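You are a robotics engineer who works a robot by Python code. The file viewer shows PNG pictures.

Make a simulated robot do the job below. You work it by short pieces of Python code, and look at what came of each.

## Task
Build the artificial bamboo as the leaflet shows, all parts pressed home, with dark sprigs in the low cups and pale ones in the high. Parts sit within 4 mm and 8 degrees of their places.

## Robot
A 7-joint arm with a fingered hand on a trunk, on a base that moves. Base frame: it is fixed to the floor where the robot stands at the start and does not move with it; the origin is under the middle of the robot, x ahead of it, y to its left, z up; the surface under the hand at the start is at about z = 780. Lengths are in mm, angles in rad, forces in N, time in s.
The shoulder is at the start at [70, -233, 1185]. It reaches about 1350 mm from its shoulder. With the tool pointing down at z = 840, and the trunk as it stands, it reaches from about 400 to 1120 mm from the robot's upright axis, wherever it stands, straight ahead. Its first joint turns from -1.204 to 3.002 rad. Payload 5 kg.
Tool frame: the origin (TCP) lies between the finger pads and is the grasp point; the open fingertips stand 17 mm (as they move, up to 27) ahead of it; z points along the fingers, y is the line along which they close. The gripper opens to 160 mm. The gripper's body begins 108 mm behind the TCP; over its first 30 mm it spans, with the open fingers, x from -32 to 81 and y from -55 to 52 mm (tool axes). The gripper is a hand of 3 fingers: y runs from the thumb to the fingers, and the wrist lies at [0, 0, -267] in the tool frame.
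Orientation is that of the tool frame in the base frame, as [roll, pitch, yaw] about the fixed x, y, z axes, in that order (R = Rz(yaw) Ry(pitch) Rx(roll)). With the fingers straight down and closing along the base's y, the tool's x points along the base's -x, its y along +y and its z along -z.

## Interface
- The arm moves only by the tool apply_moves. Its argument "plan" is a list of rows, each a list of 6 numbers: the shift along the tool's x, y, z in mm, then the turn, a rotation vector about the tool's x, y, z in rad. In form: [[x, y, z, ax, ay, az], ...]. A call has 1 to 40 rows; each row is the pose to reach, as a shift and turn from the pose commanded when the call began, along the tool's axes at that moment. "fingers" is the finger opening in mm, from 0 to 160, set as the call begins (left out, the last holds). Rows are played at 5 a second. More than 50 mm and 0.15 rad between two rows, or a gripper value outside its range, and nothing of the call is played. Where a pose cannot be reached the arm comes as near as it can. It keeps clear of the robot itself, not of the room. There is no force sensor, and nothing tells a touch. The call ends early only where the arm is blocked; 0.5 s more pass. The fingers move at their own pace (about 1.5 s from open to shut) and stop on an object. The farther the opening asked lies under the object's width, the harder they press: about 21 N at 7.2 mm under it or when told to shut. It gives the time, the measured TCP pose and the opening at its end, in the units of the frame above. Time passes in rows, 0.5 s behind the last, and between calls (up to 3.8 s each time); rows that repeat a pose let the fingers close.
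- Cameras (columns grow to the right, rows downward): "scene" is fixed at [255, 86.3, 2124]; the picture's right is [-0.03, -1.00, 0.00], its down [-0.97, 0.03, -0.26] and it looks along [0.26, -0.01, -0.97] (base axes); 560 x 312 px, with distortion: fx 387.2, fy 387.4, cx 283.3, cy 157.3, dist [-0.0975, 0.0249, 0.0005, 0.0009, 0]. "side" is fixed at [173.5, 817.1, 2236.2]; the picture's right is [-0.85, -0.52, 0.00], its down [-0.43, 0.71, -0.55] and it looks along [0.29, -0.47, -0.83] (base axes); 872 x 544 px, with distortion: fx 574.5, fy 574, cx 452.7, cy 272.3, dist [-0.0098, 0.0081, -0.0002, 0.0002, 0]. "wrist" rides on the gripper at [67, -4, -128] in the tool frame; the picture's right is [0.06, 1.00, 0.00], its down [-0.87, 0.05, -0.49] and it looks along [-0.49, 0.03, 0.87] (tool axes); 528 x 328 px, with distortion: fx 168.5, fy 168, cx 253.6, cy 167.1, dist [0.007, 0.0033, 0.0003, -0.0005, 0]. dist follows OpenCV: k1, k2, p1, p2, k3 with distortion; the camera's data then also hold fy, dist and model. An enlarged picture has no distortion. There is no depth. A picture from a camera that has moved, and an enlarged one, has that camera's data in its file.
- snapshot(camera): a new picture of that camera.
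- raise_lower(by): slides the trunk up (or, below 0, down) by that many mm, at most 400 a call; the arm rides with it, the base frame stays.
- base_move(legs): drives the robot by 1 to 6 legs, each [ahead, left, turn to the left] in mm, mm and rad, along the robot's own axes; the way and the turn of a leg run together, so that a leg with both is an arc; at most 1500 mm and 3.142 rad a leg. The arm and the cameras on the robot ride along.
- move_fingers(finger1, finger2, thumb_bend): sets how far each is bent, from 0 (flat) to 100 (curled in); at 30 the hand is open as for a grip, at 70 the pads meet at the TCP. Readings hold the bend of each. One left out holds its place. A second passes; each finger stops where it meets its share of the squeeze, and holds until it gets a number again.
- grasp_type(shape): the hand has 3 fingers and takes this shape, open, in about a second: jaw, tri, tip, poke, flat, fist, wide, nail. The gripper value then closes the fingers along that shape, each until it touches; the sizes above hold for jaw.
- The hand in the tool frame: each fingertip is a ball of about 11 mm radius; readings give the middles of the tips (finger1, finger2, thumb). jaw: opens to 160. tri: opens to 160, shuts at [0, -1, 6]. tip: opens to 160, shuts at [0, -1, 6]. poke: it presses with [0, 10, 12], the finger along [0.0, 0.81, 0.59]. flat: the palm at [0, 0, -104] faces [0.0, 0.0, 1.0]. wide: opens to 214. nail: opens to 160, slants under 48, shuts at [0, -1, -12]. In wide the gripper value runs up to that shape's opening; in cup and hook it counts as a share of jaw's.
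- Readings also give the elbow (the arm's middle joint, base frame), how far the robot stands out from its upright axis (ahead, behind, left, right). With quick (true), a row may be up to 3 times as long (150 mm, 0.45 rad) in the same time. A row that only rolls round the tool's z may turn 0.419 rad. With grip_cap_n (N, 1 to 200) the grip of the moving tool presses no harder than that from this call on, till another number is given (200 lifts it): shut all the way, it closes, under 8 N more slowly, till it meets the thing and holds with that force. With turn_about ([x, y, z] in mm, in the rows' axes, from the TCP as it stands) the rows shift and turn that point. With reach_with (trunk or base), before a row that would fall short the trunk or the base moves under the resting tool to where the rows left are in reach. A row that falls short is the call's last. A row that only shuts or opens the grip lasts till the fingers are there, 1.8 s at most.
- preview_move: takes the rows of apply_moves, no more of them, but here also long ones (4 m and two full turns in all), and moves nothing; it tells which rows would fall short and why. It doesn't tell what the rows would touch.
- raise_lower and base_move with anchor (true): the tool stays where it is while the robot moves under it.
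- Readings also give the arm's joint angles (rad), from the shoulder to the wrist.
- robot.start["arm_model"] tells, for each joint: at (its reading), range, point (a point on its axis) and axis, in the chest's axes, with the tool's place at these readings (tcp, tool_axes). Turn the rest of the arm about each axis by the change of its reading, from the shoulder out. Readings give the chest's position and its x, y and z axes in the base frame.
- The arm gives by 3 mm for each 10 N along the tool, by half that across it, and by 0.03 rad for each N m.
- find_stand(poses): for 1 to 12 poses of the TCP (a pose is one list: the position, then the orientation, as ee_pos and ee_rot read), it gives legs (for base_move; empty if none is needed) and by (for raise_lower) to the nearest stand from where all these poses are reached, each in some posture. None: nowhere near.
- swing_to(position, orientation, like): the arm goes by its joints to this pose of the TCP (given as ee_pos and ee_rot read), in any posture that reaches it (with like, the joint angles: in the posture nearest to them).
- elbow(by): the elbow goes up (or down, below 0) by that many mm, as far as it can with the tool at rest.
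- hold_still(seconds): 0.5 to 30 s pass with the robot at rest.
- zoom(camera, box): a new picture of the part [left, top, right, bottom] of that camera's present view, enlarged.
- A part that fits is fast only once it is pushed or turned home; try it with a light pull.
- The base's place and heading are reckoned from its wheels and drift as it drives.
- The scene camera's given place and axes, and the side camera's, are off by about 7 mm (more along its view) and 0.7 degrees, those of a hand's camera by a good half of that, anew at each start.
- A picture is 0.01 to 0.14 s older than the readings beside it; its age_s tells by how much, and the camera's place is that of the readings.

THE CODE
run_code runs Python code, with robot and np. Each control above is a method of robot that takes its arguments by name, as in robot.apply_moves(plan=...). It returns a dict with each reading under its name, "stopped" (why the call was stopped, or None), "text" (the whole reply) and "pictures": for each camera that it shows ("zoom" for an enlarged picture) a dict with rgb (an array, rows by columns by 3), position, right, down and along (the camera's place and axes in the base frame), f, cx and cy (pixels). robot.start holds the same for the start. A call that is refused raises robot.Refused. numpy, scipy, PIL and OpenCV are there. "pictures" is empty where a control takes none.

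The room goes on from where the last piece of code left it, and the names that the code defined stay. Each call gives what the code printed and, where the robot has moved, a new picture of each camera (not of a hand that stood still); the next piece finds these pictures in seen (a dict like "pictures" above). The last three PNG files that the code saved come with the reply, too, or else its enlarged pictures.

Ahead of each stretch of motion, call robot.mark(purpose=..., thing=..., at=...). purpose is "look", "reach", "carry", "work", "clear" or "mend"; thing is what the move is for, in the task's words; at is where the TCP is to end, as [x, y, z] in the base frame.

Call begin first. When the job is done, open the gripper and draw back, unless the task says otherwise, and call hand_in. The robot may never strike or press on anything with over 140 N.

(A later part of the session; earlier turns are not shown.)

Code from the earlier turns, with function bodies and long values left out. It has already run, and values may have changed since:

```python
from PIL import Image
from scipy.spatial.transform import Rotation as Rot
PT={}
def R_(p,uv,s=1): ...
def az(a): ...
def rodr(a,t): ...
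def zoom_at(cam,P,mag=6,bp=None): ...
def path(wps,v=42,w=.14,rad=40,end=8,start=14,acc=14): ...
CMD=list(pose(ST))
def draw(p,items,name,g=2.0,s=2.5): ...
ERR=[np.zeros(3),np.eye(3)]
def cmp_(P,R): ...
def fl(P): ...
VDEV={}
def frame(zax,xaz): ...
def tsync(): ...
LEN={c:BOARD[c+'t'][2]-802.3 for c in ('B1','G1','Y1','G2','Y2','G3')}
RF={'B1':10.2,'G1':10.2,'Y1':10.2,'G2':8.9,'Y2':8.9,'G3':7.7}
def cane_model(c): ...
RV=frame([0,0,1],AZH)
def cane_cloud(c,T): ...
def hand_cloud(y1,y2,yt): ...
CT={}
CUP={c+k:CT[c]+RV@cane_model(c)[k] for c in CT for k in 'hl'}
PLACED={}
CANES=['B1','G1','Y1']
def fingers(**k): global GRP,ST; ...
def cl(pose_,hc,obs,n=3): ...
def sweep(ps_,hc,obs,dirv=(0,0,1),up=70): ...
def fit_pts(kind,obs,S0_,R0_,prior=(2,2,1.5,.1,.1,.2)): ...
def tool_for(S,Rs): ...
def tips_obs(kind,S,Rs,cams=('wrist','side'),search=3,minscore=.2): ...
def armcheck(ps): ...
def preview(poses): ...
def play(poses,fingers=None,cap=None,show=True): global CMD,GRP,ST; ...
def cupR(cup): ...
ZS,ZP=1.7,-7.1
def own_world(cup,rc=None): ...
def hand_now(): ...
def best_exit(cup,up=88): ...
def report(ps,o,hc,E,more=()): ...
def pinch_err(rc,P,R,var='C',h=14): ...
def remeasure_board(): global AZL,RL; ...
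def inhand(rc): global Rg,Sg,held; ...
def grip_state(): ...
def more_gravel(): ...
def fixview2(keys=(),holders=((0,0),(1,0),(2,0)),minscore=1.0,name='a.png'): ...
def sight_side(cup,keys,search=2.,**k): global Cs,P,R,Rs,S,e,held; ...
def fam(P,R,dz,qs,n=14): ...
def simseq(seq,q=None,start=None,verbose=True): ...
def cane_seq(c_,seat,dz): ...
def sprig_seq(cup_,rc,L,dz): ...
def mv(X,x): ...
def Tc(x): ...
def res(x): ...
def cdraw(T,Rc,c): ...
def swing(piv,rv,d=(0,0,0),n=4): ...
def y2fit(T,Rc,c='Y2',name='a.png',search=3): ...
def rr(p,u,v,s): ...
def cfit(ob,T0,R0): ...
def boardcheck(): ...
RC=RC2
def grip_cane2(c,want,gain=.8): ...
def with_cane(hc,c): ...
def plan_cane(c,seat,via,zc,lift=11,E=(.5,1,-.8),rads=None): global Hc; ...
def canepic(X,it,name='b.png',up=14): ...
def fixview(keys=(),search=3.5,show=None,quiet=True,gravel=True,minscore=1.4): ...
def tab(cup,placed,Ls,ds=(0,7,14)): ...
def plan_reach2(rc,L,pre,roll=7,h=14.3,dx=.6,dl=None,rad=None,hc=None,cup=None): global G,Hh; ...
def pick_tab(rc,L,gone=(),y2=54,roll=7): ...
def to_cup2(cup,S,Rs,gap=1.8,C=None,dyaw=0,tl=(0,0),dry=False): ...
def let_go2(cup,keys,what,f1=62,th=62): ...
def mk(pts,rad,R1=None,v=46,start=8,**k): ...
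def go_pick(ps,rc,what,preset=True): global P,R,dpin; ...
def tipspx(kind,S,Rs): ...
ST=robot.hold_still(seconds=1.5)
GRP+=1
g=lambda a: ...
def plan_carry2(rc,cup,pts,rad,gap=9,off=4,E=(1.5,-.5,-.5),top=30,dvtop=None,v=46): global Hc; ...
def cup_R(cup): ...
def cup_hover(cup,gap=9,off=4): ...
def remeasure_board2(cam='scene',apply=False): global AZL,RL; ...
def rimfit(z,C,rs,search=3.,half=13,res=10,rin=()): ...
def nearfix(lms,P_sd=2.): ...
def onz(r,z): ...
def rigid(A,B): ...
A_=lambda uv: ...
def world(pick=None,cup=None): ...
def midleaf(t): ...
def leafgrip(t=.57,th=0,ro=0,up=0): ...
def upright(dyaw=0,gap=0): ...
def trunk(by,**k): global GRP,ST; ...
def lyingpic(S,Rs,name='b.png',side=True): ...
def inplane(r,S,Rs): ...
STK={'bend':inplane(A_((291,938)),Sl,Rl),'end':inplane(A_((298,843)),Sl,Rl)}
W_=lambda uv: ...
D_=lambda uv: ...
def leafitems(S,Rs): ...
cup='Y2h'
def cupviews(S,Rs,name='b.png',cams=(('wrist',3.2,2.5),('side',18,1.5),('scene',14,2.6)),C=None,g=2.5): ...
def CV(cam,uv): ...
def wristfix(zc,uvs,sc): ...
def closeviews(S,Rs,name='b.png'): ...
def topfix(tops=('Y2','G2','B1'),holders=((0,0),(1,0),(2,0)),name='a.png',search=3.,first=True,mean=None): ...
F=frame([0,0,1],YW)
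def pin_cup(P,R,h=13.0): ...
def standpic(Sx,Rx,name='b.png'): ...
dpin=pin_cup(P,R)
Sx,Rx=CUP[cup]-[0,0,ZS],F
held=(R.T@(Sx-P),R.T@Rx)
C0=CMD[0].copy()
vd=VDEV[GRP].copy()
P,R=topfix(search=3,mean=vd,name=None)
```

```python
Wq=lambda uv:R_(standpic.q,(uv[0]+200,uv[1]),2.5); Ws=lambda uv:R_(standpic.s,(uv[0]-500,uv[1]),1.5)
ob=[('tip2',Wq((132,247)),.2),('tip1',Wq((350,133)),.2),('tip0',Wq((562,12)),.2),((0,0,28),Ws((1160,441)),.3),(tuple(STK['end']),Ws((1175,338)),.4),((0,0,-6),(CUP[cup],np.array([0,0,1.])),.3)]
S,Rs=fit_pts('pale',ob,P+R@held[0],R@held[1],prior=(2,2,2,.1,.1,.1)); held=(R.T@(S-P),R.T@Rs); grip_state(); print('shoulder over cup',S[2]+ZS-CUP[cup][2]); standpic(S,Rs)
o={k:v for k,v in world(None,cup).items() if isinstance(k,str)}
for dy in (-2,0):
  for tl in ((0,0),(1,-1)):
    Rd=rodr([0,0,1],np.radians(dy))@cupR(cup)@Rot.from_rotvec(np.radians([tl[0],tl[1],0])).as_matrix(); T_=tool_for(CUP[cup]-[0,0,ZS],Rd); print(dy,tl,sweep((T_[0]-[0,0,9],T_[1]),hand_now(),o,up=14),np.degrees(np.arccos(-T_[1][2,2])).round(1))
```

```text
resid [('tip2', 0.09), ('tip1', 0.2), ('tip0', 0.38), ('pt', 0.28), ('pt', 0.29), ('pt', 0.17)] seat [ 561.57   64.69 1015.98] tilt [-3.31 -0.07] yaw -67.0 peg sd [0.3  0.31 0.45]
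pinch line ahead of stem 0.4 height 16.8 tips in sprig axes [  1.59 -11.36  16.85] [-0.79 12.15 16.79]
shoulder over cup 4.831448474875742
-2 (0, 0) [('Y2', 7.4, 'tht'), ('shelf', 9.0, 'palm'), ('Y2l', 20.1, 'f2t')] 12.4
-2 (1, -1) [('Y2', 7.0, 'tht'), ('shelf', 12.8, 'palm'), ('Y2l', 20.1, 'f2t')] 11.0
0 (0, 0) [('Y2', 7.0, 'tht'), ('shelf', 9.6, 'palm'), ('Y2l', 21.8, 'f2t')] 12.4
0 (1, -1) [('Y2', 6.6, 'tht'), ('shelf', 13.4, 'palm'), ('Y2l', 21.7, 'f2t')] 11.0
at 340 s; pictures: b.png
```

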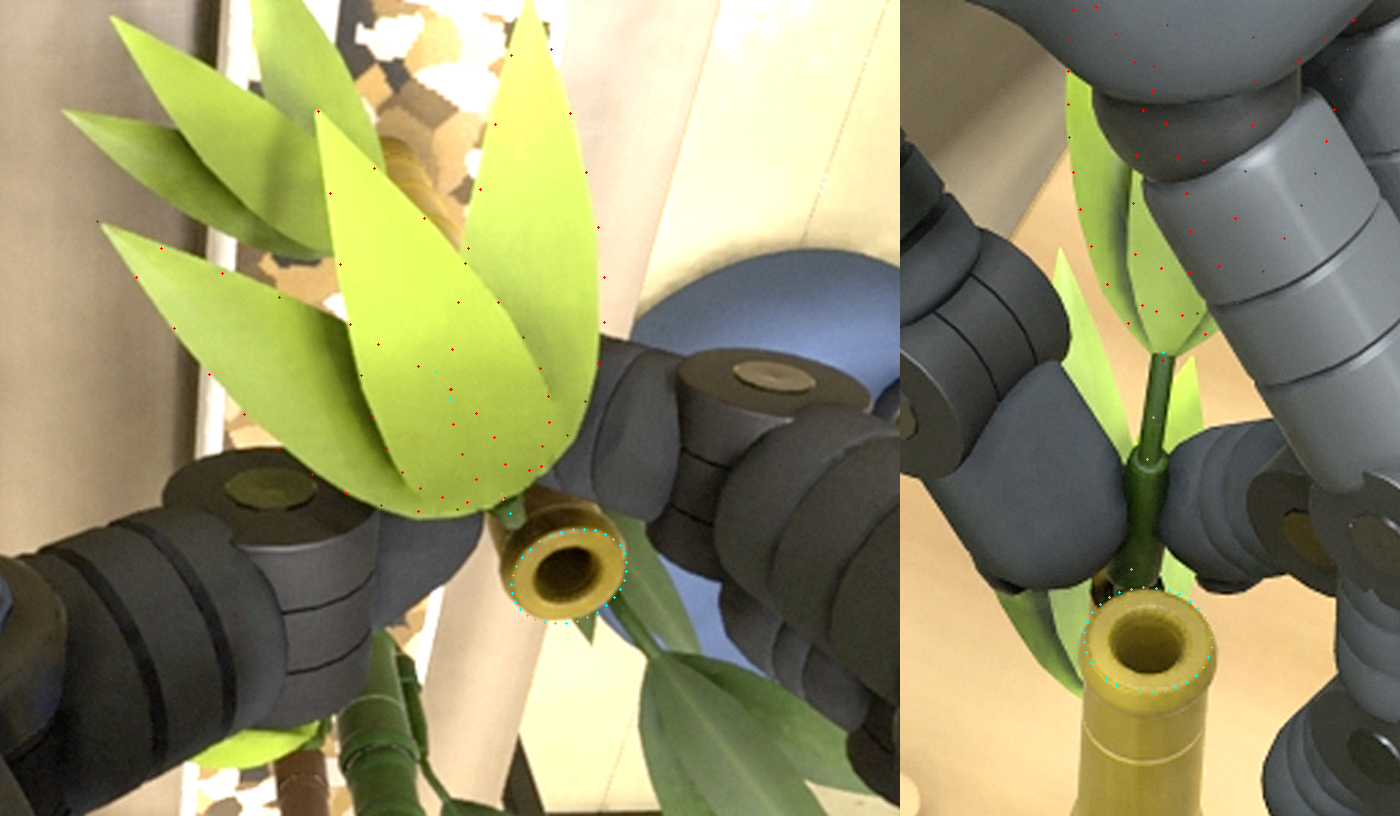

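```python
Rd=rodr([0,0,1],np.radians(-.5))@cupR(cup)@Rot.from_rotvec(np.radians([.7,-.5,0])).as_matrix()
piv=S+Rs@[0,0,-5]; L=swing(piv,Rot.from_matrix(Rd@Rs.T).as_rotvec(),(CUP[cup][0]-piv[0],CUP[cup][1]-piv[1],-.5),n=4)
print([cl((p+P-CMD[0],r),hand_now(),o,1)[0] for p,r in L],armcheck(L)); assert preview(L).startswith('every row')
vd=VDEV[GRP].copy(); play(L); print(ST['fingertips'])
P,R=topfix(search=3,mean=vd,name=None); S,Rs=P+R@held[0],R@held[1]; print(S+Rs@[0,0,-5]-CUP[cup],np.degrees(Rs[:2,2]),np.degrees(np.arctan2(Rs[1,0],Rs[0,0]))); standpic(S,Rs)
```

```text
[('Y2', 7.9, 'f1t'), ('Y2', 7.7, 'tht'), ('Y2', 7.4, 'tht'), ('Y2', 7.1, 'tht')] ('arm clearance', 28, 3, 'q end', array([-0.53,  2.45, -1.  ,  1.85,  0.04,  0.64, -0.83]), 'marg', 0.11)
t 341.2 rows 4 tcp [ 568.    75.4 1035.3] err [ 0.69  3.61 -2.25] rot err(mrad) [-4.  2. -3.] gap 9.8 q [-0.46  2.44 -0.98  1.87 -0.05  0.63 -0.87] elb [ 441.  268. 1750.]
[[14.4, 15.2, 3.6], [-14.9, 55.0, 5.0], [0.8, -3.9, 0.7]]
view dev [-1.36 -2.27 -0.55] [ 4.2 -2.3 -1. ] cost 3.4 gravel 1 all 1 true [ 568.51   73.43 1033.85] true-cmd [ 1.21  1.64 -3.7 ] [-8. -5. -2.]
 topfix dev [-1.49 -2.82 -1.5 ] [ 1.9 -2.8  0.3] cost 10.5 [('g-140_-22', 0.13), ('Y2', 0.33), ('G2', 0.66), ((0, 0), 0.61), ((1, 0), 0.6), ((2, 0), 0.48)] true-cmd [ 1.62  0.99 -3.09] [-6. -4. -4.]
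[ 1.22  0.31 -1.77] [-0.95  0.24] -56.88671058409365
at 341 s; pictures: scene, wrist, side, b.png
```

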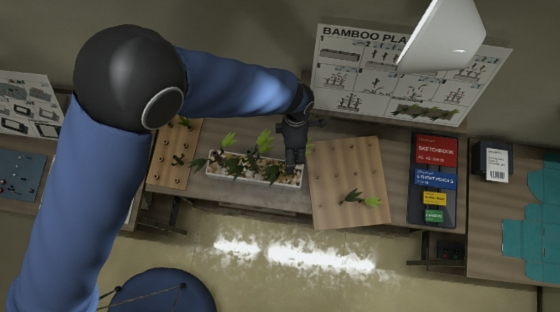

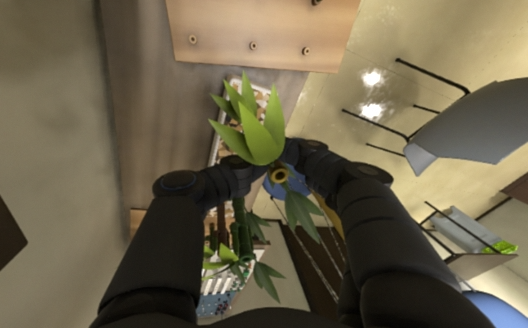

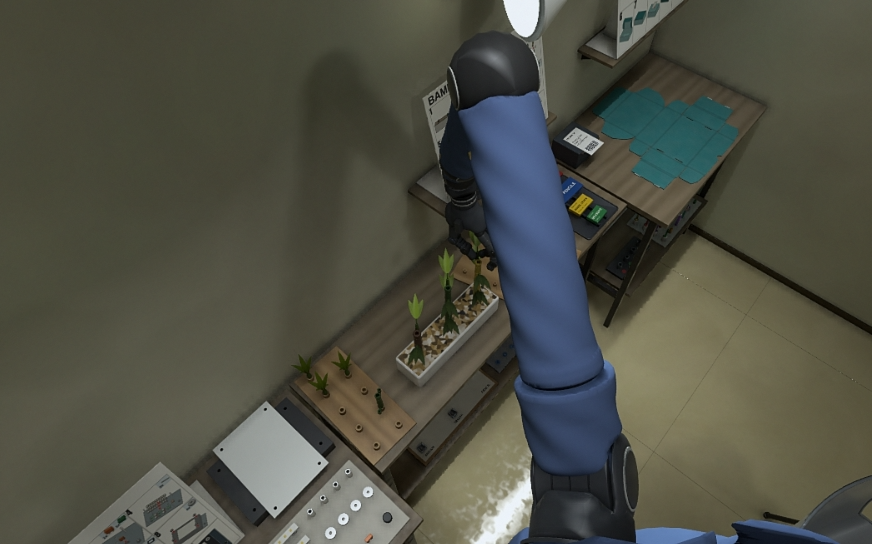

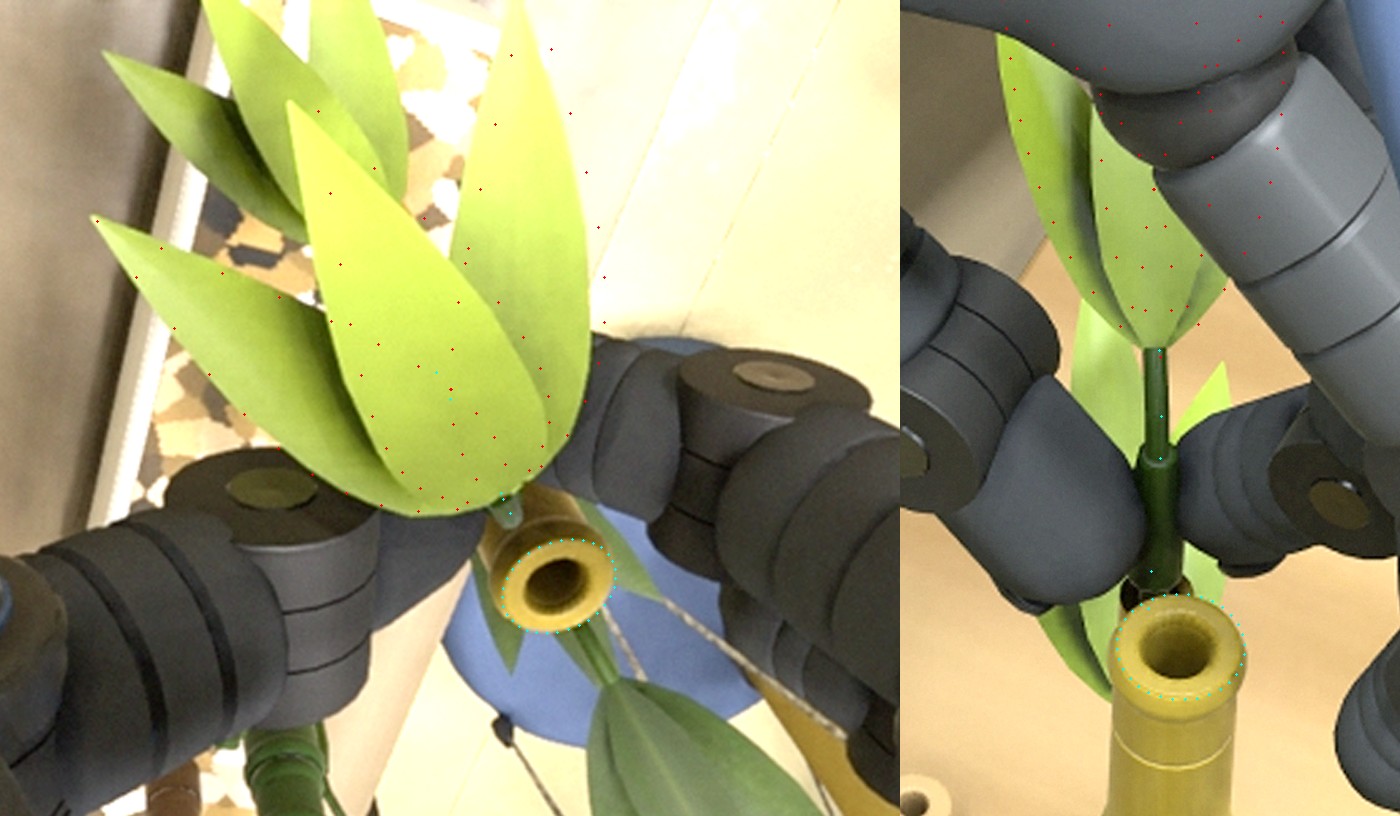

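```python
ob=[('tip2',Wq((89,212)),.2),('tip1',Wq((287,97)),.2),('tip0',Wq((515,-14)),.5),((0,0,28),Ws((1158,457)),.3),(tuple(STK['end']),Ws((1155,348)),.4),((0,0,-6),(CUP[cup],np.array([0,0,1.])),.3)]
S,Rs=fit_pts('pale',ob,S,Rs,prior=(2,2,2,.1,.1,.1)); held=(R.T@(S-P),R.T@Rs); grip_state(); print('shoulder over cup',S[2]+ZS-CUP[cup][2]); e=S+Rs@[0,0,ZP]-CUP[cup]; print(e)
```

```text
resid [('tip2', 0.22), ('tip1', 0.2), ('tip0', 0.6), ('pt', 0.14), ('pt', 0.12), ('pt', 0.2)] seat [ 562.23   64.84 1016.15] tilt [1.33 0.36] yaw -57.2 peg sd [0.28 0.37 0.43]
pinch line ahead of stem 0.6 height 16.8 tips in sprig axes [  1.75 -11.06  16.42] [-0.74 12.42 17.13]
shoulder over cup 5.004978451606235
[ 0.    0.19 -3.79]
at 341 s; pictures: none, as the robot has not moved
```

```python
depth=5.0; C0=CMD[0].copy(); R0=CMD[1].copy(); zt=R0[:,2]; u=np.array([0,0,-.15])+.15*zt*(zt@[0,0,-1.]); u=u/-u[2]; u[:2]*=.7; tl=-np.radians([1.33,.36,0])*22
robot.mark(purpose='work',thing='pale sprig into the high cup of the upper yellow cane',at=fl(P-[0,0,depth]))
vd=VDEV[GRP].copy(); play([(C0+tl*.5-[0,0,2.2],R0),(C0+tl-[0,0,depth],R0)]+[(C0+tl-[0,0,depth]+u*x,R0) for x in (4,7.4,9.5)]); print(ST['bend'],ST['fingertips'])
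P,R=topfix(search=3,mean=vd,name=None); Sx,Rx=CUP[cup]-[0,0,ZS],frame([0,0,1],-57); print('hand past seat',Sx[2]-(P+R@held[0])[2]); standpic(Sx,Rx)
```

```text
t 342.6 rows 5 tcp [ 567.1   73.1 1026.7] err [0.95 1.26 3.65] rot err(mrad) [-8.  2. -2.] gap 9.4 q [-0.48  2.43 -0.97  1.86 -0.06  0.62 -0.87] elb [ 449.  264. 1744.]
[68.0, 48.0, 74.0] [[15.2, 15.9, 2.8], [-14.9, 55.0, 5.0], [-0.3, -3.3, 0.4]]
view dev [-1.09 -2.84 -0.61] [ 4.8 -1.8 -0.9] cost 4.1 gravel 1 all 1 true [ 568.57   72.7  1025.76] true-cmd [2.43 0.86 2.71] [-14.  -0.  -0.]
 topfix dev [-0.72 -2.52 -0.26] [ 6.3 -3.6 -0.2] cost 5.1 [('g-140_-22', 0.09), ('Y2', 0.11), ('G2', 0.24), ((0, 0), 0.43), ((1, 0), 0.48), ((2, 0), 0.49)] true-cmd [2.22 1.11 2.5 ] [-16.  -2.  -2.]
hand past seat 3.808184844407151
at 343 s; pictures: scene, wrist, side, b.png
```

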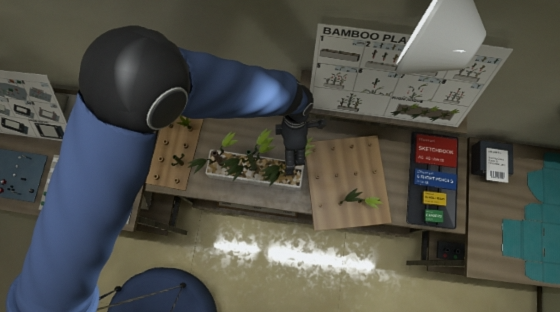

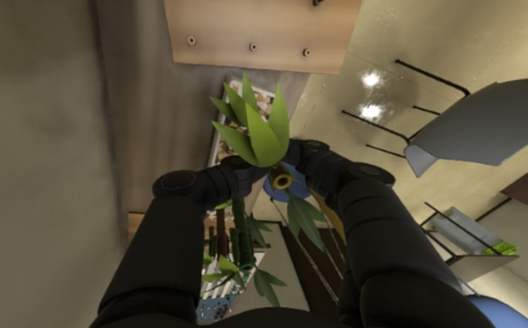

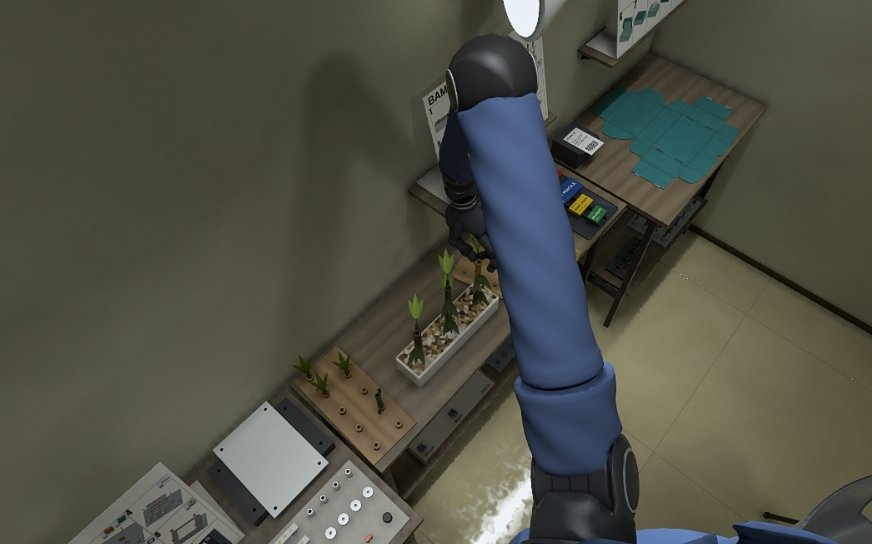

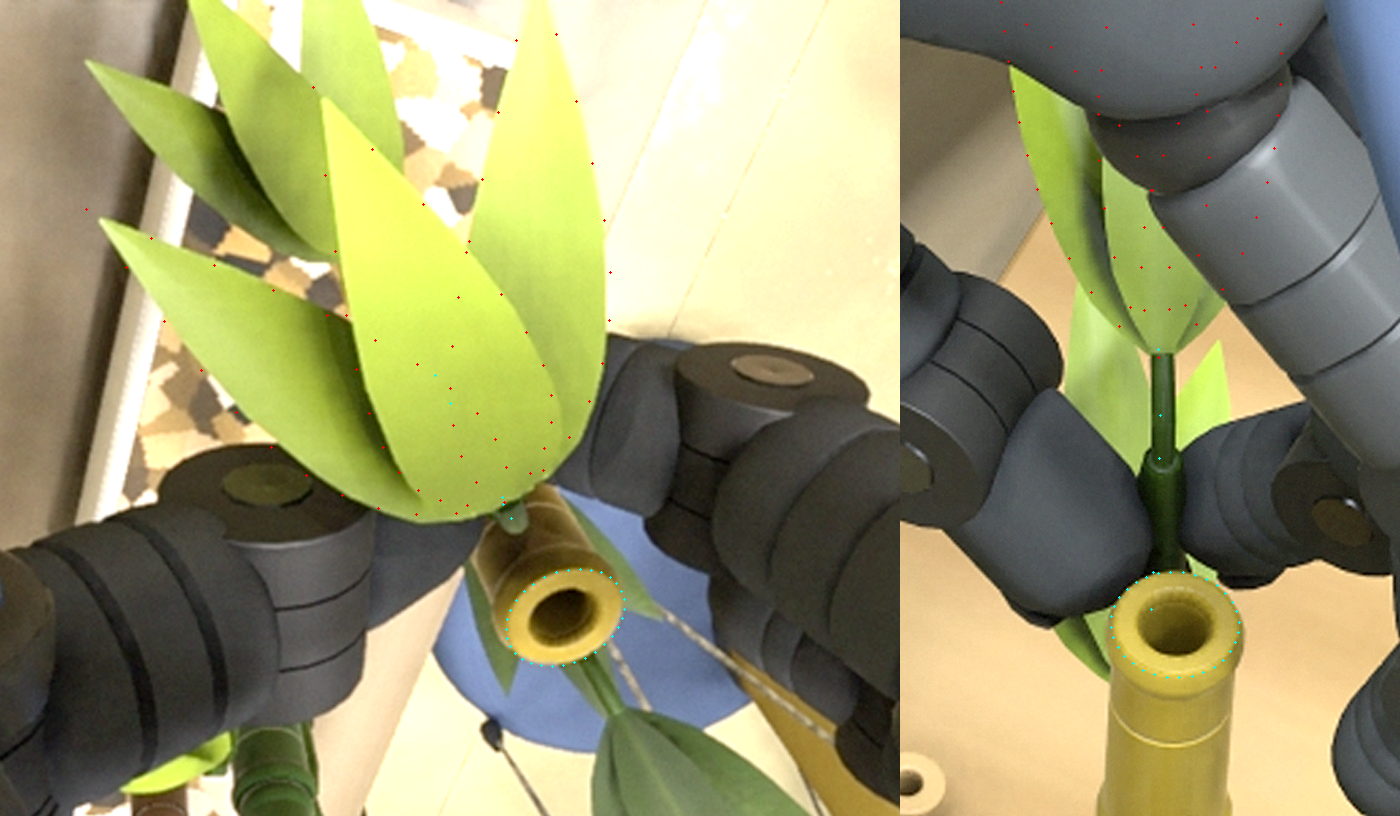

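```python
print(cl((CMD[0]+ERR[0]*[1,1,0]+[0,0,-3],CMD[1]),hand_cloud(25.5,55,-25),o))
robot.mark(purpose='clear',thing='pale sprig in the high cup of the upper yellow cane',at=fl(CMD[0]))
vd=VDEV[GRP].copy(); fingers(finger1=62,thumb_bend=63.5); PLACED['Y2h']=1
P,R=topfix(search=3,mean=vd*.5,name=None); tsync()
tp,ims_,lb_=tips_obs('pale',Sx,Rx,('wrist','side'),2.,.2); print(lb_)
Sx,Rx=fit_pts('pale',tp+[((0,0,-2),(CUP[cup],np.array([0,0,1.])),.2)],Sx,Rx,prior=(.3,.3,.4,.05,.05,.1)); standpic(Sx,Rx)
```

```text
[('Y2', 10.3, 'f1t'), ('shelf', 11.3, 'palm'), ('Y2l', 21.0, 'f2t')]
bend [62.0, 48.0, 63.0] tips [[14.9, 27.5, 6.5], [-14.9, 55.0, 5.0], [0.1, -26.0, 5.2]] gap 40.2
view dev [-1.18 -1.14 -1.75] [ 0.8 -2.6 -2. ] cost 25.5 gravel 4 all 4 true [ 566.77   72.34 1020.37] true-cmd [ 0.63  0.5  -2.68] [-8. -3. -1.]
 topfix dev [-1.76 -1.63 -1.63] [-0.5 -1.  -0.9] cost 38.4 [('g-140_-22', 0.02), ('g-85_22', 0.01), ('g85_22', 0.86), ('g140_22', 0.11), ('Y2', 0.27), ('G2', 0.57), ('B1', 0.74), ((0, 0), 0.51), ((1, 0), 0.39), ((2, 0), 0.69)] true-cmd [ 0.96  0.37 -3.  ] [-7. -1. -2.]
['wr0 0.34', 'wr1 0.035', 'wr2 0.472', 'si0 0.041', 'si1 0.038', 'si2 0.047']
resid [('tip0', 0.18), ('tip2', 0.21), ('pt', 0.03)] seat [ 562.04   64.64 1010.91] tilt [-0.18  0.22] yaw -56.7 peg sd [0.21 0.2  0.46]
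at 344 s; pictures: scene, wrist, side, b.png
```

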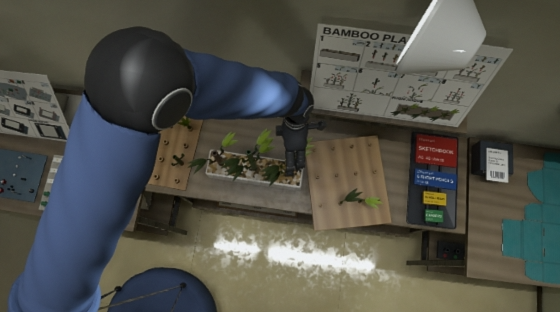

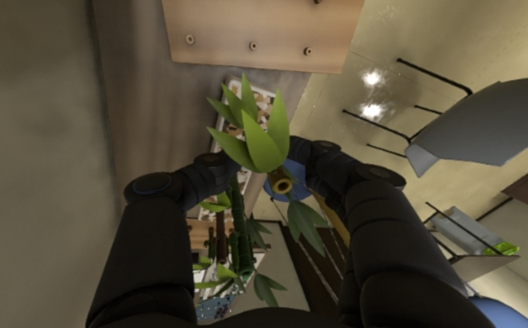

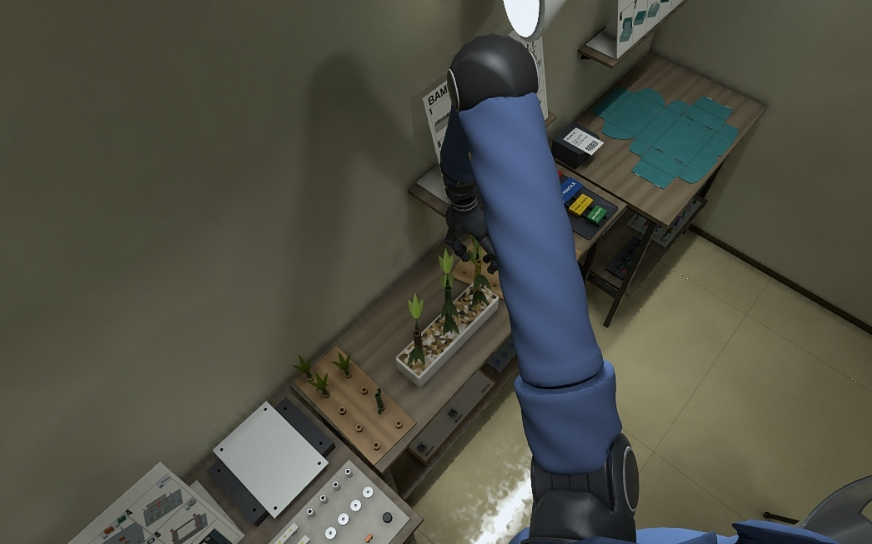

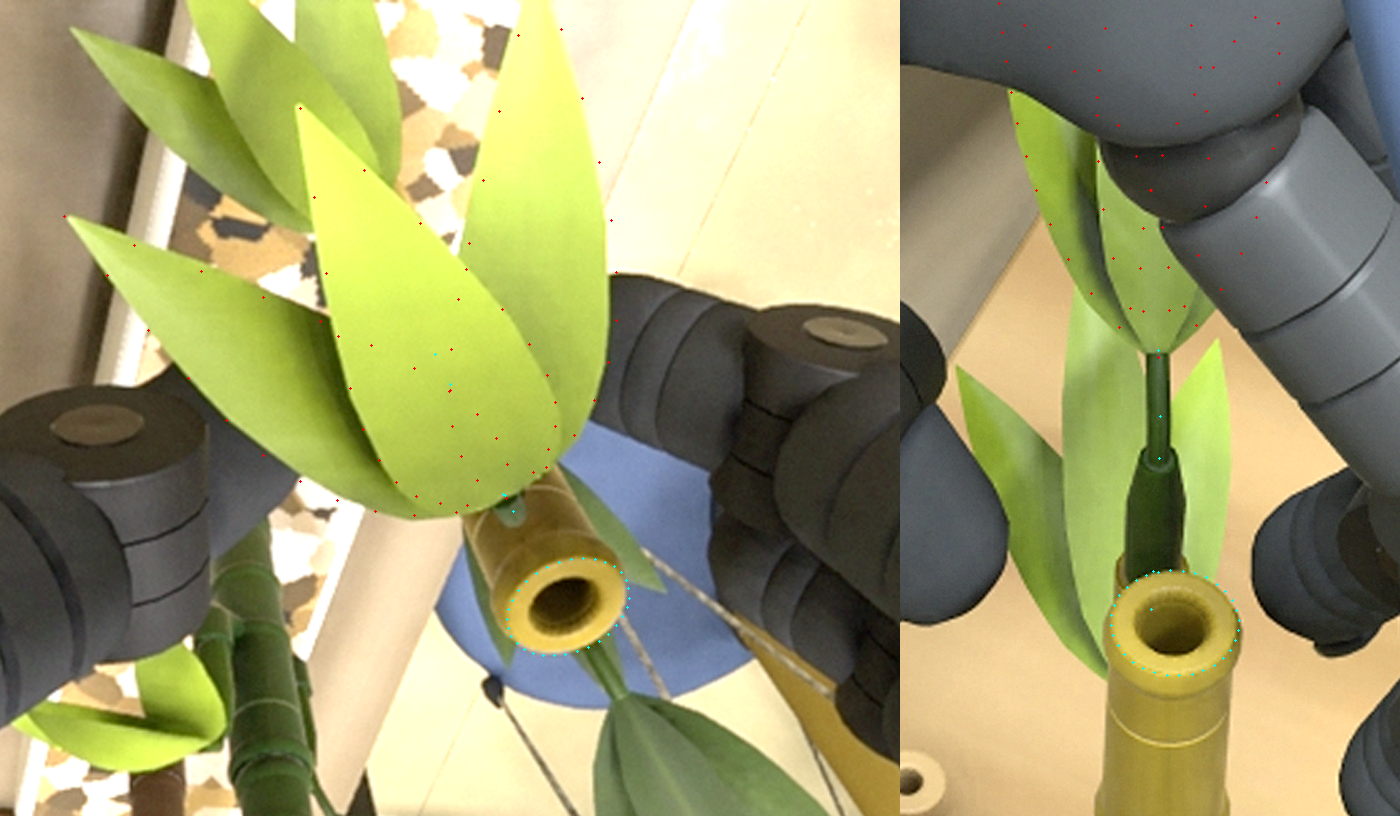

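```python
print({k:PT[k].round(1) for k in PT if k[:2] in ('G3','cA','cB','cC') or 'hold' in k}); print(CANES)
q1=zoom_at('side',np.array([640,520,830.]),5.5); Image.fromarray(draw(q1,[(np.array([PT[k] for k in PT if k[:2] in ('G3','cA','cB','cC') or 'hold' in k]),(255,0,0))],None,1.8,1.6)).save('a.png')
```

```text
{'G3t': array([612.6, 467.1, 878.8]), 'G3h': array([625.8, 446.9, 855.8]), 'G3l': array([599.8, 487.5, 831.8]), 'cA_0': array([845.6, 518.7, 890.9]), 'cA_1': array([848.7, 484.3, 890.9]), 'cA_2': array([817.2, 470.6, 890.9]), 'cA_3': array([794.3, 496.4, 891. ]), 'cA_4': array([811.8, 525.9, 890.7]), 'cB_0': array([780.6, 532.8, 890.8]), 'cB_1': array([783.9, 498.7, 890.9]), 'cB_2': array([752.4, 485.1, 891. ]), 'cB_3': array([729.7, 510.8, 890.9]), 'cB_4': array([747.2, 540.4, 890.8]), 'cC_0': array([764.4, 458.6, 890.8]), 'cC_1': array([767.4, 424.2, 890.9]), 'cC_2': array([735.7, 410.5, 890.9]), 'cC_3': array([713. , 436.4, 890.8]), 'cC_4': array([730.5, 465.9, 890.7]), 'B1hold': array([694.2, 527.9, 802.3]), 'G1hold': array([677.6, 453.3, 802.3]), 'Y1hold': array([629.6, 542.4, 802.3])}
['B1', 'G1', 'Y1', 'G2', 'Y2']
at 344 s; pictures: a.png
```

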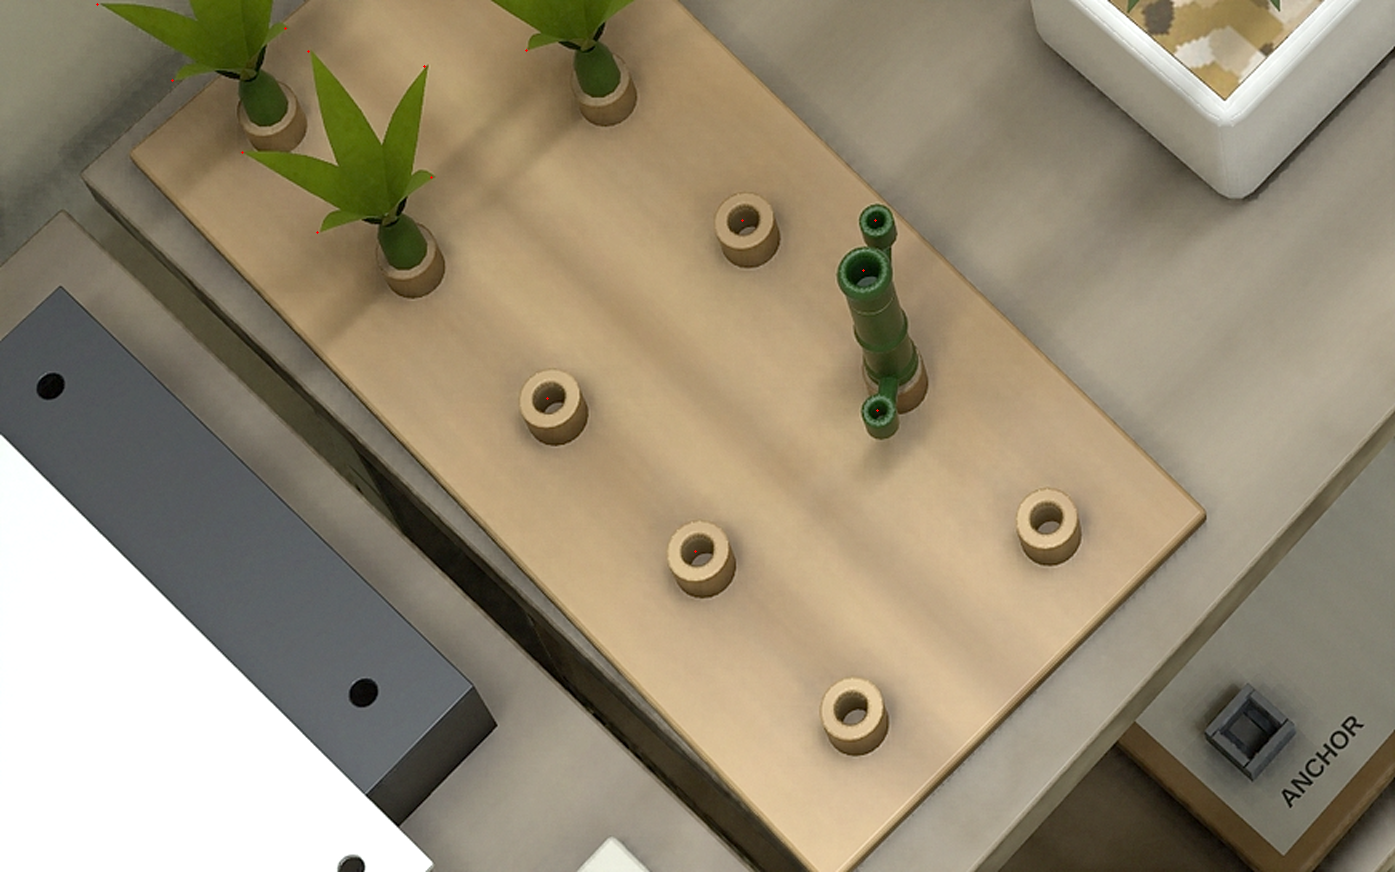

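```python
print(RC.round(2),RV.round(2),LEN,RF,cane_model('G3'))
def pinR(psi,lean=0,leanaz=0,ang=25.5):
    y=az(psi+ang); z=np.array([0,0,-1.]); R_=np.array([np.cross(y,z),y,z]).T
    a=R_@[np.sin(np.radians(ang)),np.cos(np.radians(ang)),0]
    if abs((np.degrees(np.arctan2(a[1],a[0]))-psi+180)%360-180)>1: y=az(psi-ang); R_=np.array([np.cross(y,z),y,z]).T
    return rodr(az(psi),np.radians(lean))@R_
PC=np.array([7.5,3.,5.5])
def g3pose(T,psi,lean=0,d=11): R_=pinR(psi,lean); return T-[0,0,d]-R_@PC,R_
for psi,lean in ((-146,0),(-146,-10),(-146,10),(-166,0),(-126,0),(34,0)):
    g=g3pose(PT['G3t'],psi,lean); p=g3pose(CT['G3'],psi,lean); print('psi',psi,'lean',lean,'z',g[1][:,2].round(2),'x',g[1][:,0].round(2))
    for dz,dz2 in ((0,0),(0,138)):
        print('  ',simseq([('exit',(CMD[0]+[-8,8,88],CMD[1]),0),('mid',(np.array([585,280,1140.]),g[1]),0),('pick',g,dz),('',(g[0]+[0,0,150],g[1]),dz),('',(np.array([600,380,1170.]),g[1]),dz2),('over',(p[0]+[0,0,40],p[1]),dz2),('put',p,dz2)],verbose=False))
```

```text
[[-0.97  0.22  0.  ]
 [ 0.22  0.97  0.  ]
 [ 0.    0.   -1.  ]] [[ 0.56  0.83  0.  ]
 [-0.83  0.56  0.  ]
 [ 0.   -0.    1.  ]] {'B1': np.float64(110.4576454694494), 'G1': np.float64(96.67430874266483), 'Y1': np.float64(90.94703898601642), 'G2': np.float64(86.68794944476338), 'Y2': np.float64(78.76213799372249), 'G3': np.float64(76.46815286852234)} {'B1': 10.2, 'G1': 10.2, 'Y1': 10.2, 'G2': 8.9, 'Y2': 8.9, 'G3': 7.7} {'t': array([0., 0., 0.]), 'h': array([ 24.3 ,   0.  , -23.02]), 'l': array([-24.3 ,   0.  , -46.96]), 'f': array([  0.  ,   0.  , -73.17])}
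psi -146 lean 0 z [ 0.  0. -1.] x [ 0.15 -0.99  0.  ]
   [('exit', 0, 0.03, 0.03, 65, np.float64(0.0)), ('mid', 0, 0.01, 0.01, 192, np.float64(0.0)), ('pick', 0, 0.05, 0.16, 176, np.float64(0.0)), ('over', 0, 0.03, 0.06, 175, np.float64(0.0)), ('put', 0, 0.08, 0.12, 161, np.float64(0.0))]
   [('exit', 0, 0.03, 0.03, 65, np.float64(0.0)), ('mid', 0, 0.01, 0.01, 192, np.float64(0.0)), ('pick', 0, 0.05, 0.16, 176, np.float64(0.0)), ('over', 138, 0.17, 0.21, 175, np.float64(0.0)), ('put', 138, 0.23, 0.28, 161, np.float64(0.0))]
psi -146 lean -10 z [-0.1   0.14 -0.98] x [ 0.14 -0.98 -0.16]
   [('exit', 0, 0.03, 0.03, 65, np.float64(0.0)), ('mid', 0, 0.01, 0.01, 159, np.float64(0.0)), ('pick', 0, 0.05, 0.2, 150, np.float64(0.0)), ('over', 0, 0.02, 0.05, 151, np.float64(0.0)), ('put', 0, 0.07, 0.1, 142, np.float64(0.0))]
   [('exit', 0, 0.03, 0.03, 65, np.float64(0.0)), ('mid', 0, 0.01, 0.01, 159, np.float64(0.0)), ('pick', 0, 0.05, 0.2, 150, np.float64(0.0)), ('over', 138, 0.16, 0.2, 148, np.float64(0.0)), ('put', 138, 0.22, 0.26, 142, np.float64(0.0))]
psi -146 lean 10 z [ 0.1  -0.14 -0.98] x [ 0.14 -0.98  0.16]
   [('exit', 0, 0.03, 0.03, 65, np.float64(0.0)), ('mid', 0, 0.01, 0.01, 209, np.float64(0.0)), ('pick', 0, 0.05, 0.08, 166, np.float64(0.0)), ('over', 0, 0.04, 0.08, 196, np.float64(0.0)), ('put', 0, 0.1, 0.14, 177, np.float64(0.0))]
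   [('exit', 0, 0.03, 0.03, 65, np.float64(0.0)), ('mid', 0, 0.01, 0.01, 209, np.float64(0.0)), ('pick', 0, 0.05, 0.08, 166, np.float64(0.0)), ('over', 138, 0.17, 0.23, 196, np.float64(0.0)), ('put', 138, 0.25, 0.29, 177, np.float64(0.0))]
psi -166 lean 0 z [ 0.  0. -1.] x [-0.2  -0.98  0.  ]
   [('exit', 0, 0.03, 0.03, 65, np.float64(0.0)), ('mid', 0, 0.01, 0.01, 192, np.float64(0.0)), ('pick', 0, 0.05, 0.16, 174, np.float64(0.0)), ('over', 0, 0.03, 0.06, 173, np.float64(0.0)), ('put', 0, 0.08, 0.12, 159, np.float64(0.0))]
   [('exit', 0, 0.03, 0.03, 65, np.float64(0.0)), ('mid', 0, 0.01, 0.01, 192, np.float64(0.0)), ('pick', 0, 0.05, 0.16, 174, np.float64(0.0)), ('over', 138, 0.17, 0.21, 173, np.float64(0.0)), ('put', 138, 0.24, 0.28, 159, np.float64(0.0))]
psi -126 lean 0 z [ 0.  0. -1.] x [ 0.48 -0.88  0.  ]
   [('exit', 0, 0.03, 0.03, 65, np.float64(0.0)), ('mid', 0, 0.01, 0.01, 192, np.float64(0.0)), ('pick', 0, 0.05, 0.16, 178, np.float64(0.0)), ('over', 0, 0.03, 0.06, 176, np.float64(0.0)), ('put', 0, 0.08, 0.12, 162, np.float64(0.0))]
   [('exit', 0, 0.03, 0.03, 65, np.float64(0.0)), ('mid', 0, 0.01, 0.01, 192, np.float64(0.0)), ('pick', 0, 0.05, 0.16, 178, np.float64(0.0)), ('over', 138, 0.18, 0.21, 175, np.float64(0.0)), ('put', 138, 0.23, 0.28, 162, np.float64(0.0))]
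psi 34 lean 0 z [ 0.  0. -1.] x [-0.15  0.99  0.  ]
   [('exit', 0, 0.03, 0.03, 65, np.float64(0.0)), ('mid', 0, 0.05, 0.13, 191, np.float64(0.0)), ('pick', 0, 0.17, 0.3, 175, np.float64(0.0)), ('over', 0, 0.18, 0.18, 164, np.float64(0.0)), ('put', 0, 0.2, 0.24, 151, np.float64(0.0))]
   [('exit', 0, 0.03, 0.03, 65, np.float64(0.0)), ('mid', 0, 0.05, 0.13, 191, np.float64(0.0)), ('pick', 0, 0.17, 0.3, 175, np.float64(0.0)), ('over', 138, 0.26, 0.32, 153, np.float64(0.0)), ('put', 138, 0.34, 0.38, 142, np.float64(0.0))]
at 344 s; pictures: none, as the robot has not moved
```

```python
G=g3pose(PT['G3t'],-147); Hh=(G[0]+[0,0,50],G[1]); ex=best_exit('Y2h',up=84); tsync(); C0=CMD[0].copy()
o=own_world('Y2h'); Qg,rg=cane_cloud('G3',PT['G3t']); o['G3']=(Qg,rg)
for via in ([((575,160,1132),.5),((600,300,1115),.9),((622,440,1030),1)],[((572,150,1128),.5),((605,290,1100),.9),((625,440,1010),1)]):
    ps=mk([(C0+ex[0],0),(C0+[0,0,86]+ex[1],0)]+via+[(Hh[0]+[2,0,35],1),(Hh[0],1)],[2,20,60,60,50,25]); report(ps,o,hand_now(),ERR[0],[G])
print(sweep(G,hand_now(),o,up=50))
```

```text
exit (np.float64(16.56), (3, -3, -12, 6), 12.8, 13.2)
17 rows [('G2h', (11.4, 'tht', 4)), ('Y2', (12.7, 'f1t', 0)), ('shelf', (13.1, 'palm', 0)), ('Y2h', (13.2, 'tht', 2)), ('G3', (29.5, 'f1t', 16)), ('G2l', (33.1, 'f2t', 7))]
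('arm clearance', 28, 0, 'q end', array([-0.89,  2.49, -0.14,  2.19, -0.28, -0.07, -0.36]), 'marg', 0.01)
every row is in reach
17 rows [('G2h', (10.9, 'tht', 4)), ('Y2', (12.7, 'f1t', 0)), ('shelf', (13.0, 'palm', 0)), ('Y2h', (13.2, 'tht', 2)), ('G2l', (22.3, 'f2t', 7)), ('B1l', (29.2, 'f2t', 11))]
('arm clearance', 27, 0, 'q end', array([-0.9 ,  2.51, -0.15,  2.19, -0.25, -0.07, -0.35]), 'marg', 0.01)
every row is in reach
[('G3', 7.9, 'f1t'), ('B1l', 39.1, 'f1'), ('board', 69.5, 'f1t')]
at 344 s; pictures: scene, wrist, side
```

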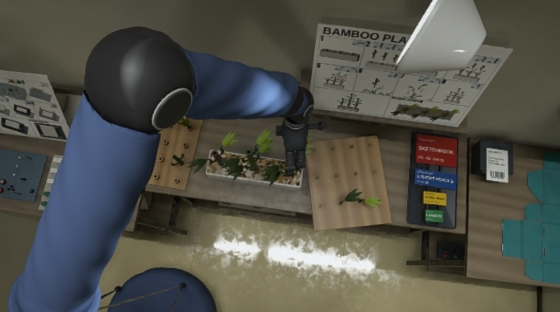

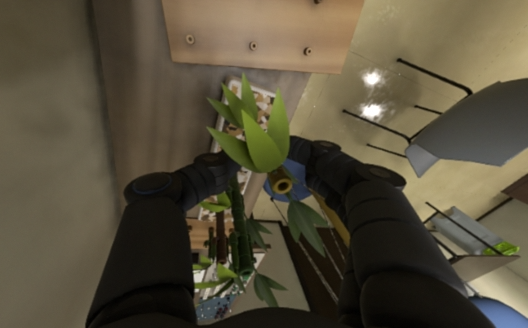

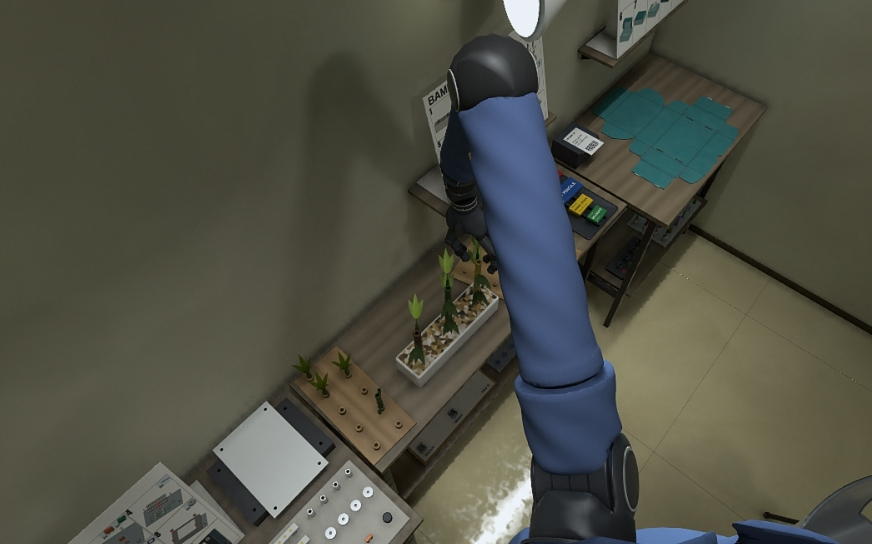

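```python
ps=mk([(C0+ex[0],0),(C0+[0,0,88]+ex[1],0),((556,150,1135),.45),((592,300,1118),.9),((622,440,1030),1),(Hh[0]+[2,0,35],1),(Hh[0],1)],[2,20,60,60,50,25]); report(ps,o,hand_now(),ERR[0],[G])
assert preview(ps).startswith('every row')
robot.mark(purpose='reach',thing='thin green cane',at=fl(G[0])); play(ps); print(ST['fingertips'])
P,R=fixview(['G3t','G3h','G3l','B1hold','G1hold','Y1hold'],show='a.png',quiet=False,minscore=1.2); tsync()
```

```text
17 rows [('Y2', (12.7, 'f1t', 0)), ('shelf', (13.1, 'palm', 0)), ('Y2h', (13.1, 'tht', 2)), ('G2h', (19.8, 'tht', 4)), ('G3', (29.5, 'f1t', 16)), ('G2l', (31.8, 'f2t', 7))]
('arm clearance', 28, 0, 'q end', array([-0.89,  2.48, -0.13,  2.19, -0.29, -0.07, -0.36]), 'marg', 0.01)
every row is in reach
t 347.5 rows 17 tcp [615.  478.2 920.9] err [ 0.38  3.26 -2.37] rot err(mrad) [-4.  2. -4.] gap 40.2 q [-0.75  2.2   0.08  2.24 -0.7  -0.06 -0.41] elb [ 519.  224. 1612.]
[[14.9, 27.5, 6.5], [-14.9, 55.0, 5.0], [0.1, -26.0, 5.2]]
G3t [-2.95  1.4   0.  ] (array([6.4, 5.5]), np.float64(2.08))
G3h [-3.05  1.45  0.  ] (array([4.3, 3.1]), np.float64(2.34))
G3l [-3.35  1.15  0.  ] (array([4.2, 3.2]), np.float64(0.97))
B1hold [-3.6   1.35  0.  ] (array([8.9, 4.7]), np.float64(2.2))
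G1hold [-3.45  1.3   0.  ] (array([8.4, 5. ]), np.float64(1.69))
Y1hold [-3.8  1.4  0. ] (array([8.8, 4.5]), np.float64(1.02))
view dev [-1.82 -1.44 -0.98] [ 1.2 -4.6 -1.2] cost 3.6 gravel 0 all 4 true [615.96 476.66 919.94] true-cmd [ 1.34  1.72 -3.33] [-6. -4. -3.]
at 348 s; pictures: scene, wrist, side, a.png
```

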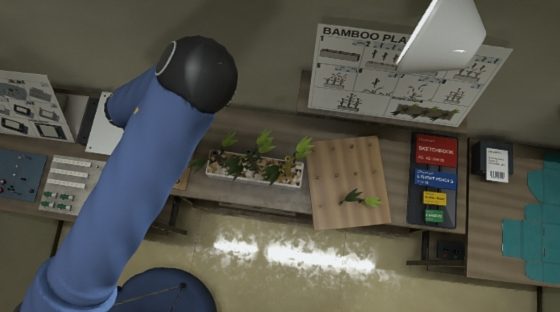

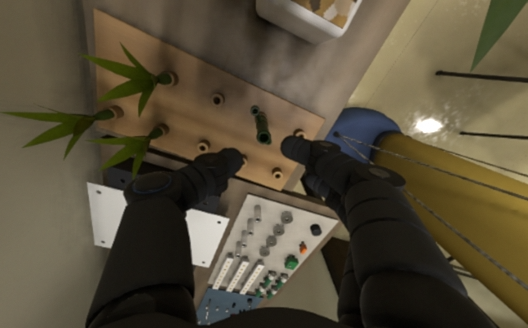

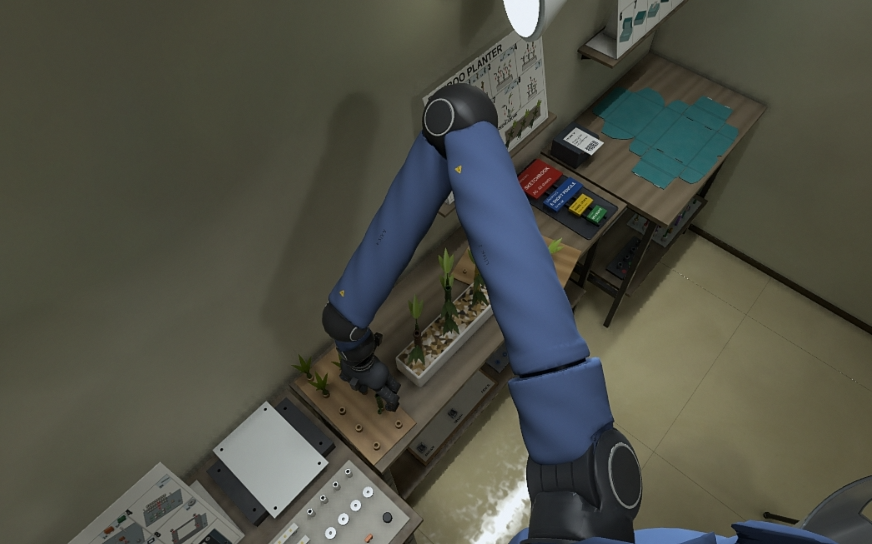

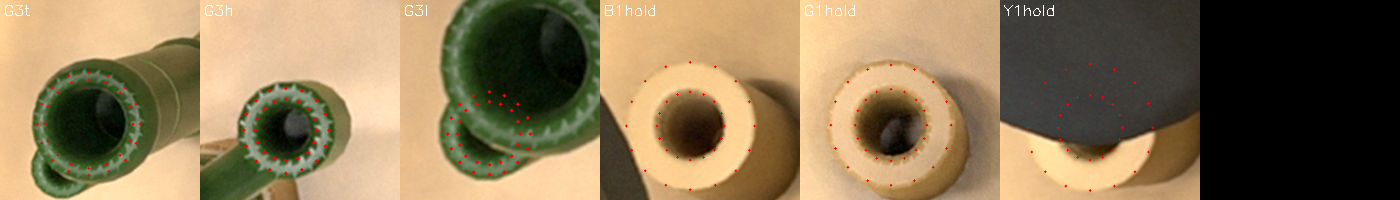

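```python
ps=path([cmp_(*G)],v=20,end=5,start=10); report(ps,o,hand_now(),ERR[0])
play(ps); P,R=fixview(['G3t','G3h','B1hold','G1hold'],show='a.png',quiet=False,minscore=1.2,search=4.5); tsync()
dp=R.T@(PT['G3t']-[0,0,11]-P)-PC; print('cane from pinch point, tool axes',dp)
q=zoom_at('wrist',PT['G3t']-[0,0,25],3); Image.fromarray(draw(q,cdraw(PT['G3t'],frame([0,0,1],-57.3),'G3'),None,2.5,2.5)).save('b.png')
```

```text
4 rows [('G3', (7.5, 'f1t', 2)), ('B1l', (41.1, 'f1', 0)), ('board', (69.5, 'f1t', 3)), ('B1', (87.5, 'cam', 1))]
('arm clearance', 170, 0, 'q end', array([-0.87,  2.19,  0.1 ,  2.18, -0.65, -0.1 , -0.46]), 'marg', 0.28)
every row is in reach
t 348.9 rows 4 tcp [612.7 474.6 873.9] err [-0.58  1.39 -2.7 ] rot err(mrad) [-1. -0. -5.] gap 40.2 q [-0.87  2.19  0.11  2.19 -0.65 -0.11 -0.44] elb [ 538.  228. 1577.]
G3t [-2.35  1.25  0.  ] (array([6.5, 5.5]), np.float64(1.86))
G3h [-2.45  1.05  0.  ] (array([4.4, 3.1]), np.float64(2.21))
B1hold [-2.3   0.65  0.  ] (array([8.5, 4.4]), np.float64(1.11))
G1hold [-2.55  0.8   0.  ] (array([8.4, 4.4]), np.float64(1.73))
view dev [-1.79 -1.36 -0.27] [ 0.1 -2.1 -2.4] cost 2.4 gravel 0 all 3 true [614.15 474.23 874.18] true-cmd [ 0.87  1.02 -2.42] [-4. -4. -3.]
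cane from pinch point, tool axes [-0.63 -0.56  0.9 ]
at 349 s; pictures: scene, wrist, side, a.png, b.png
```

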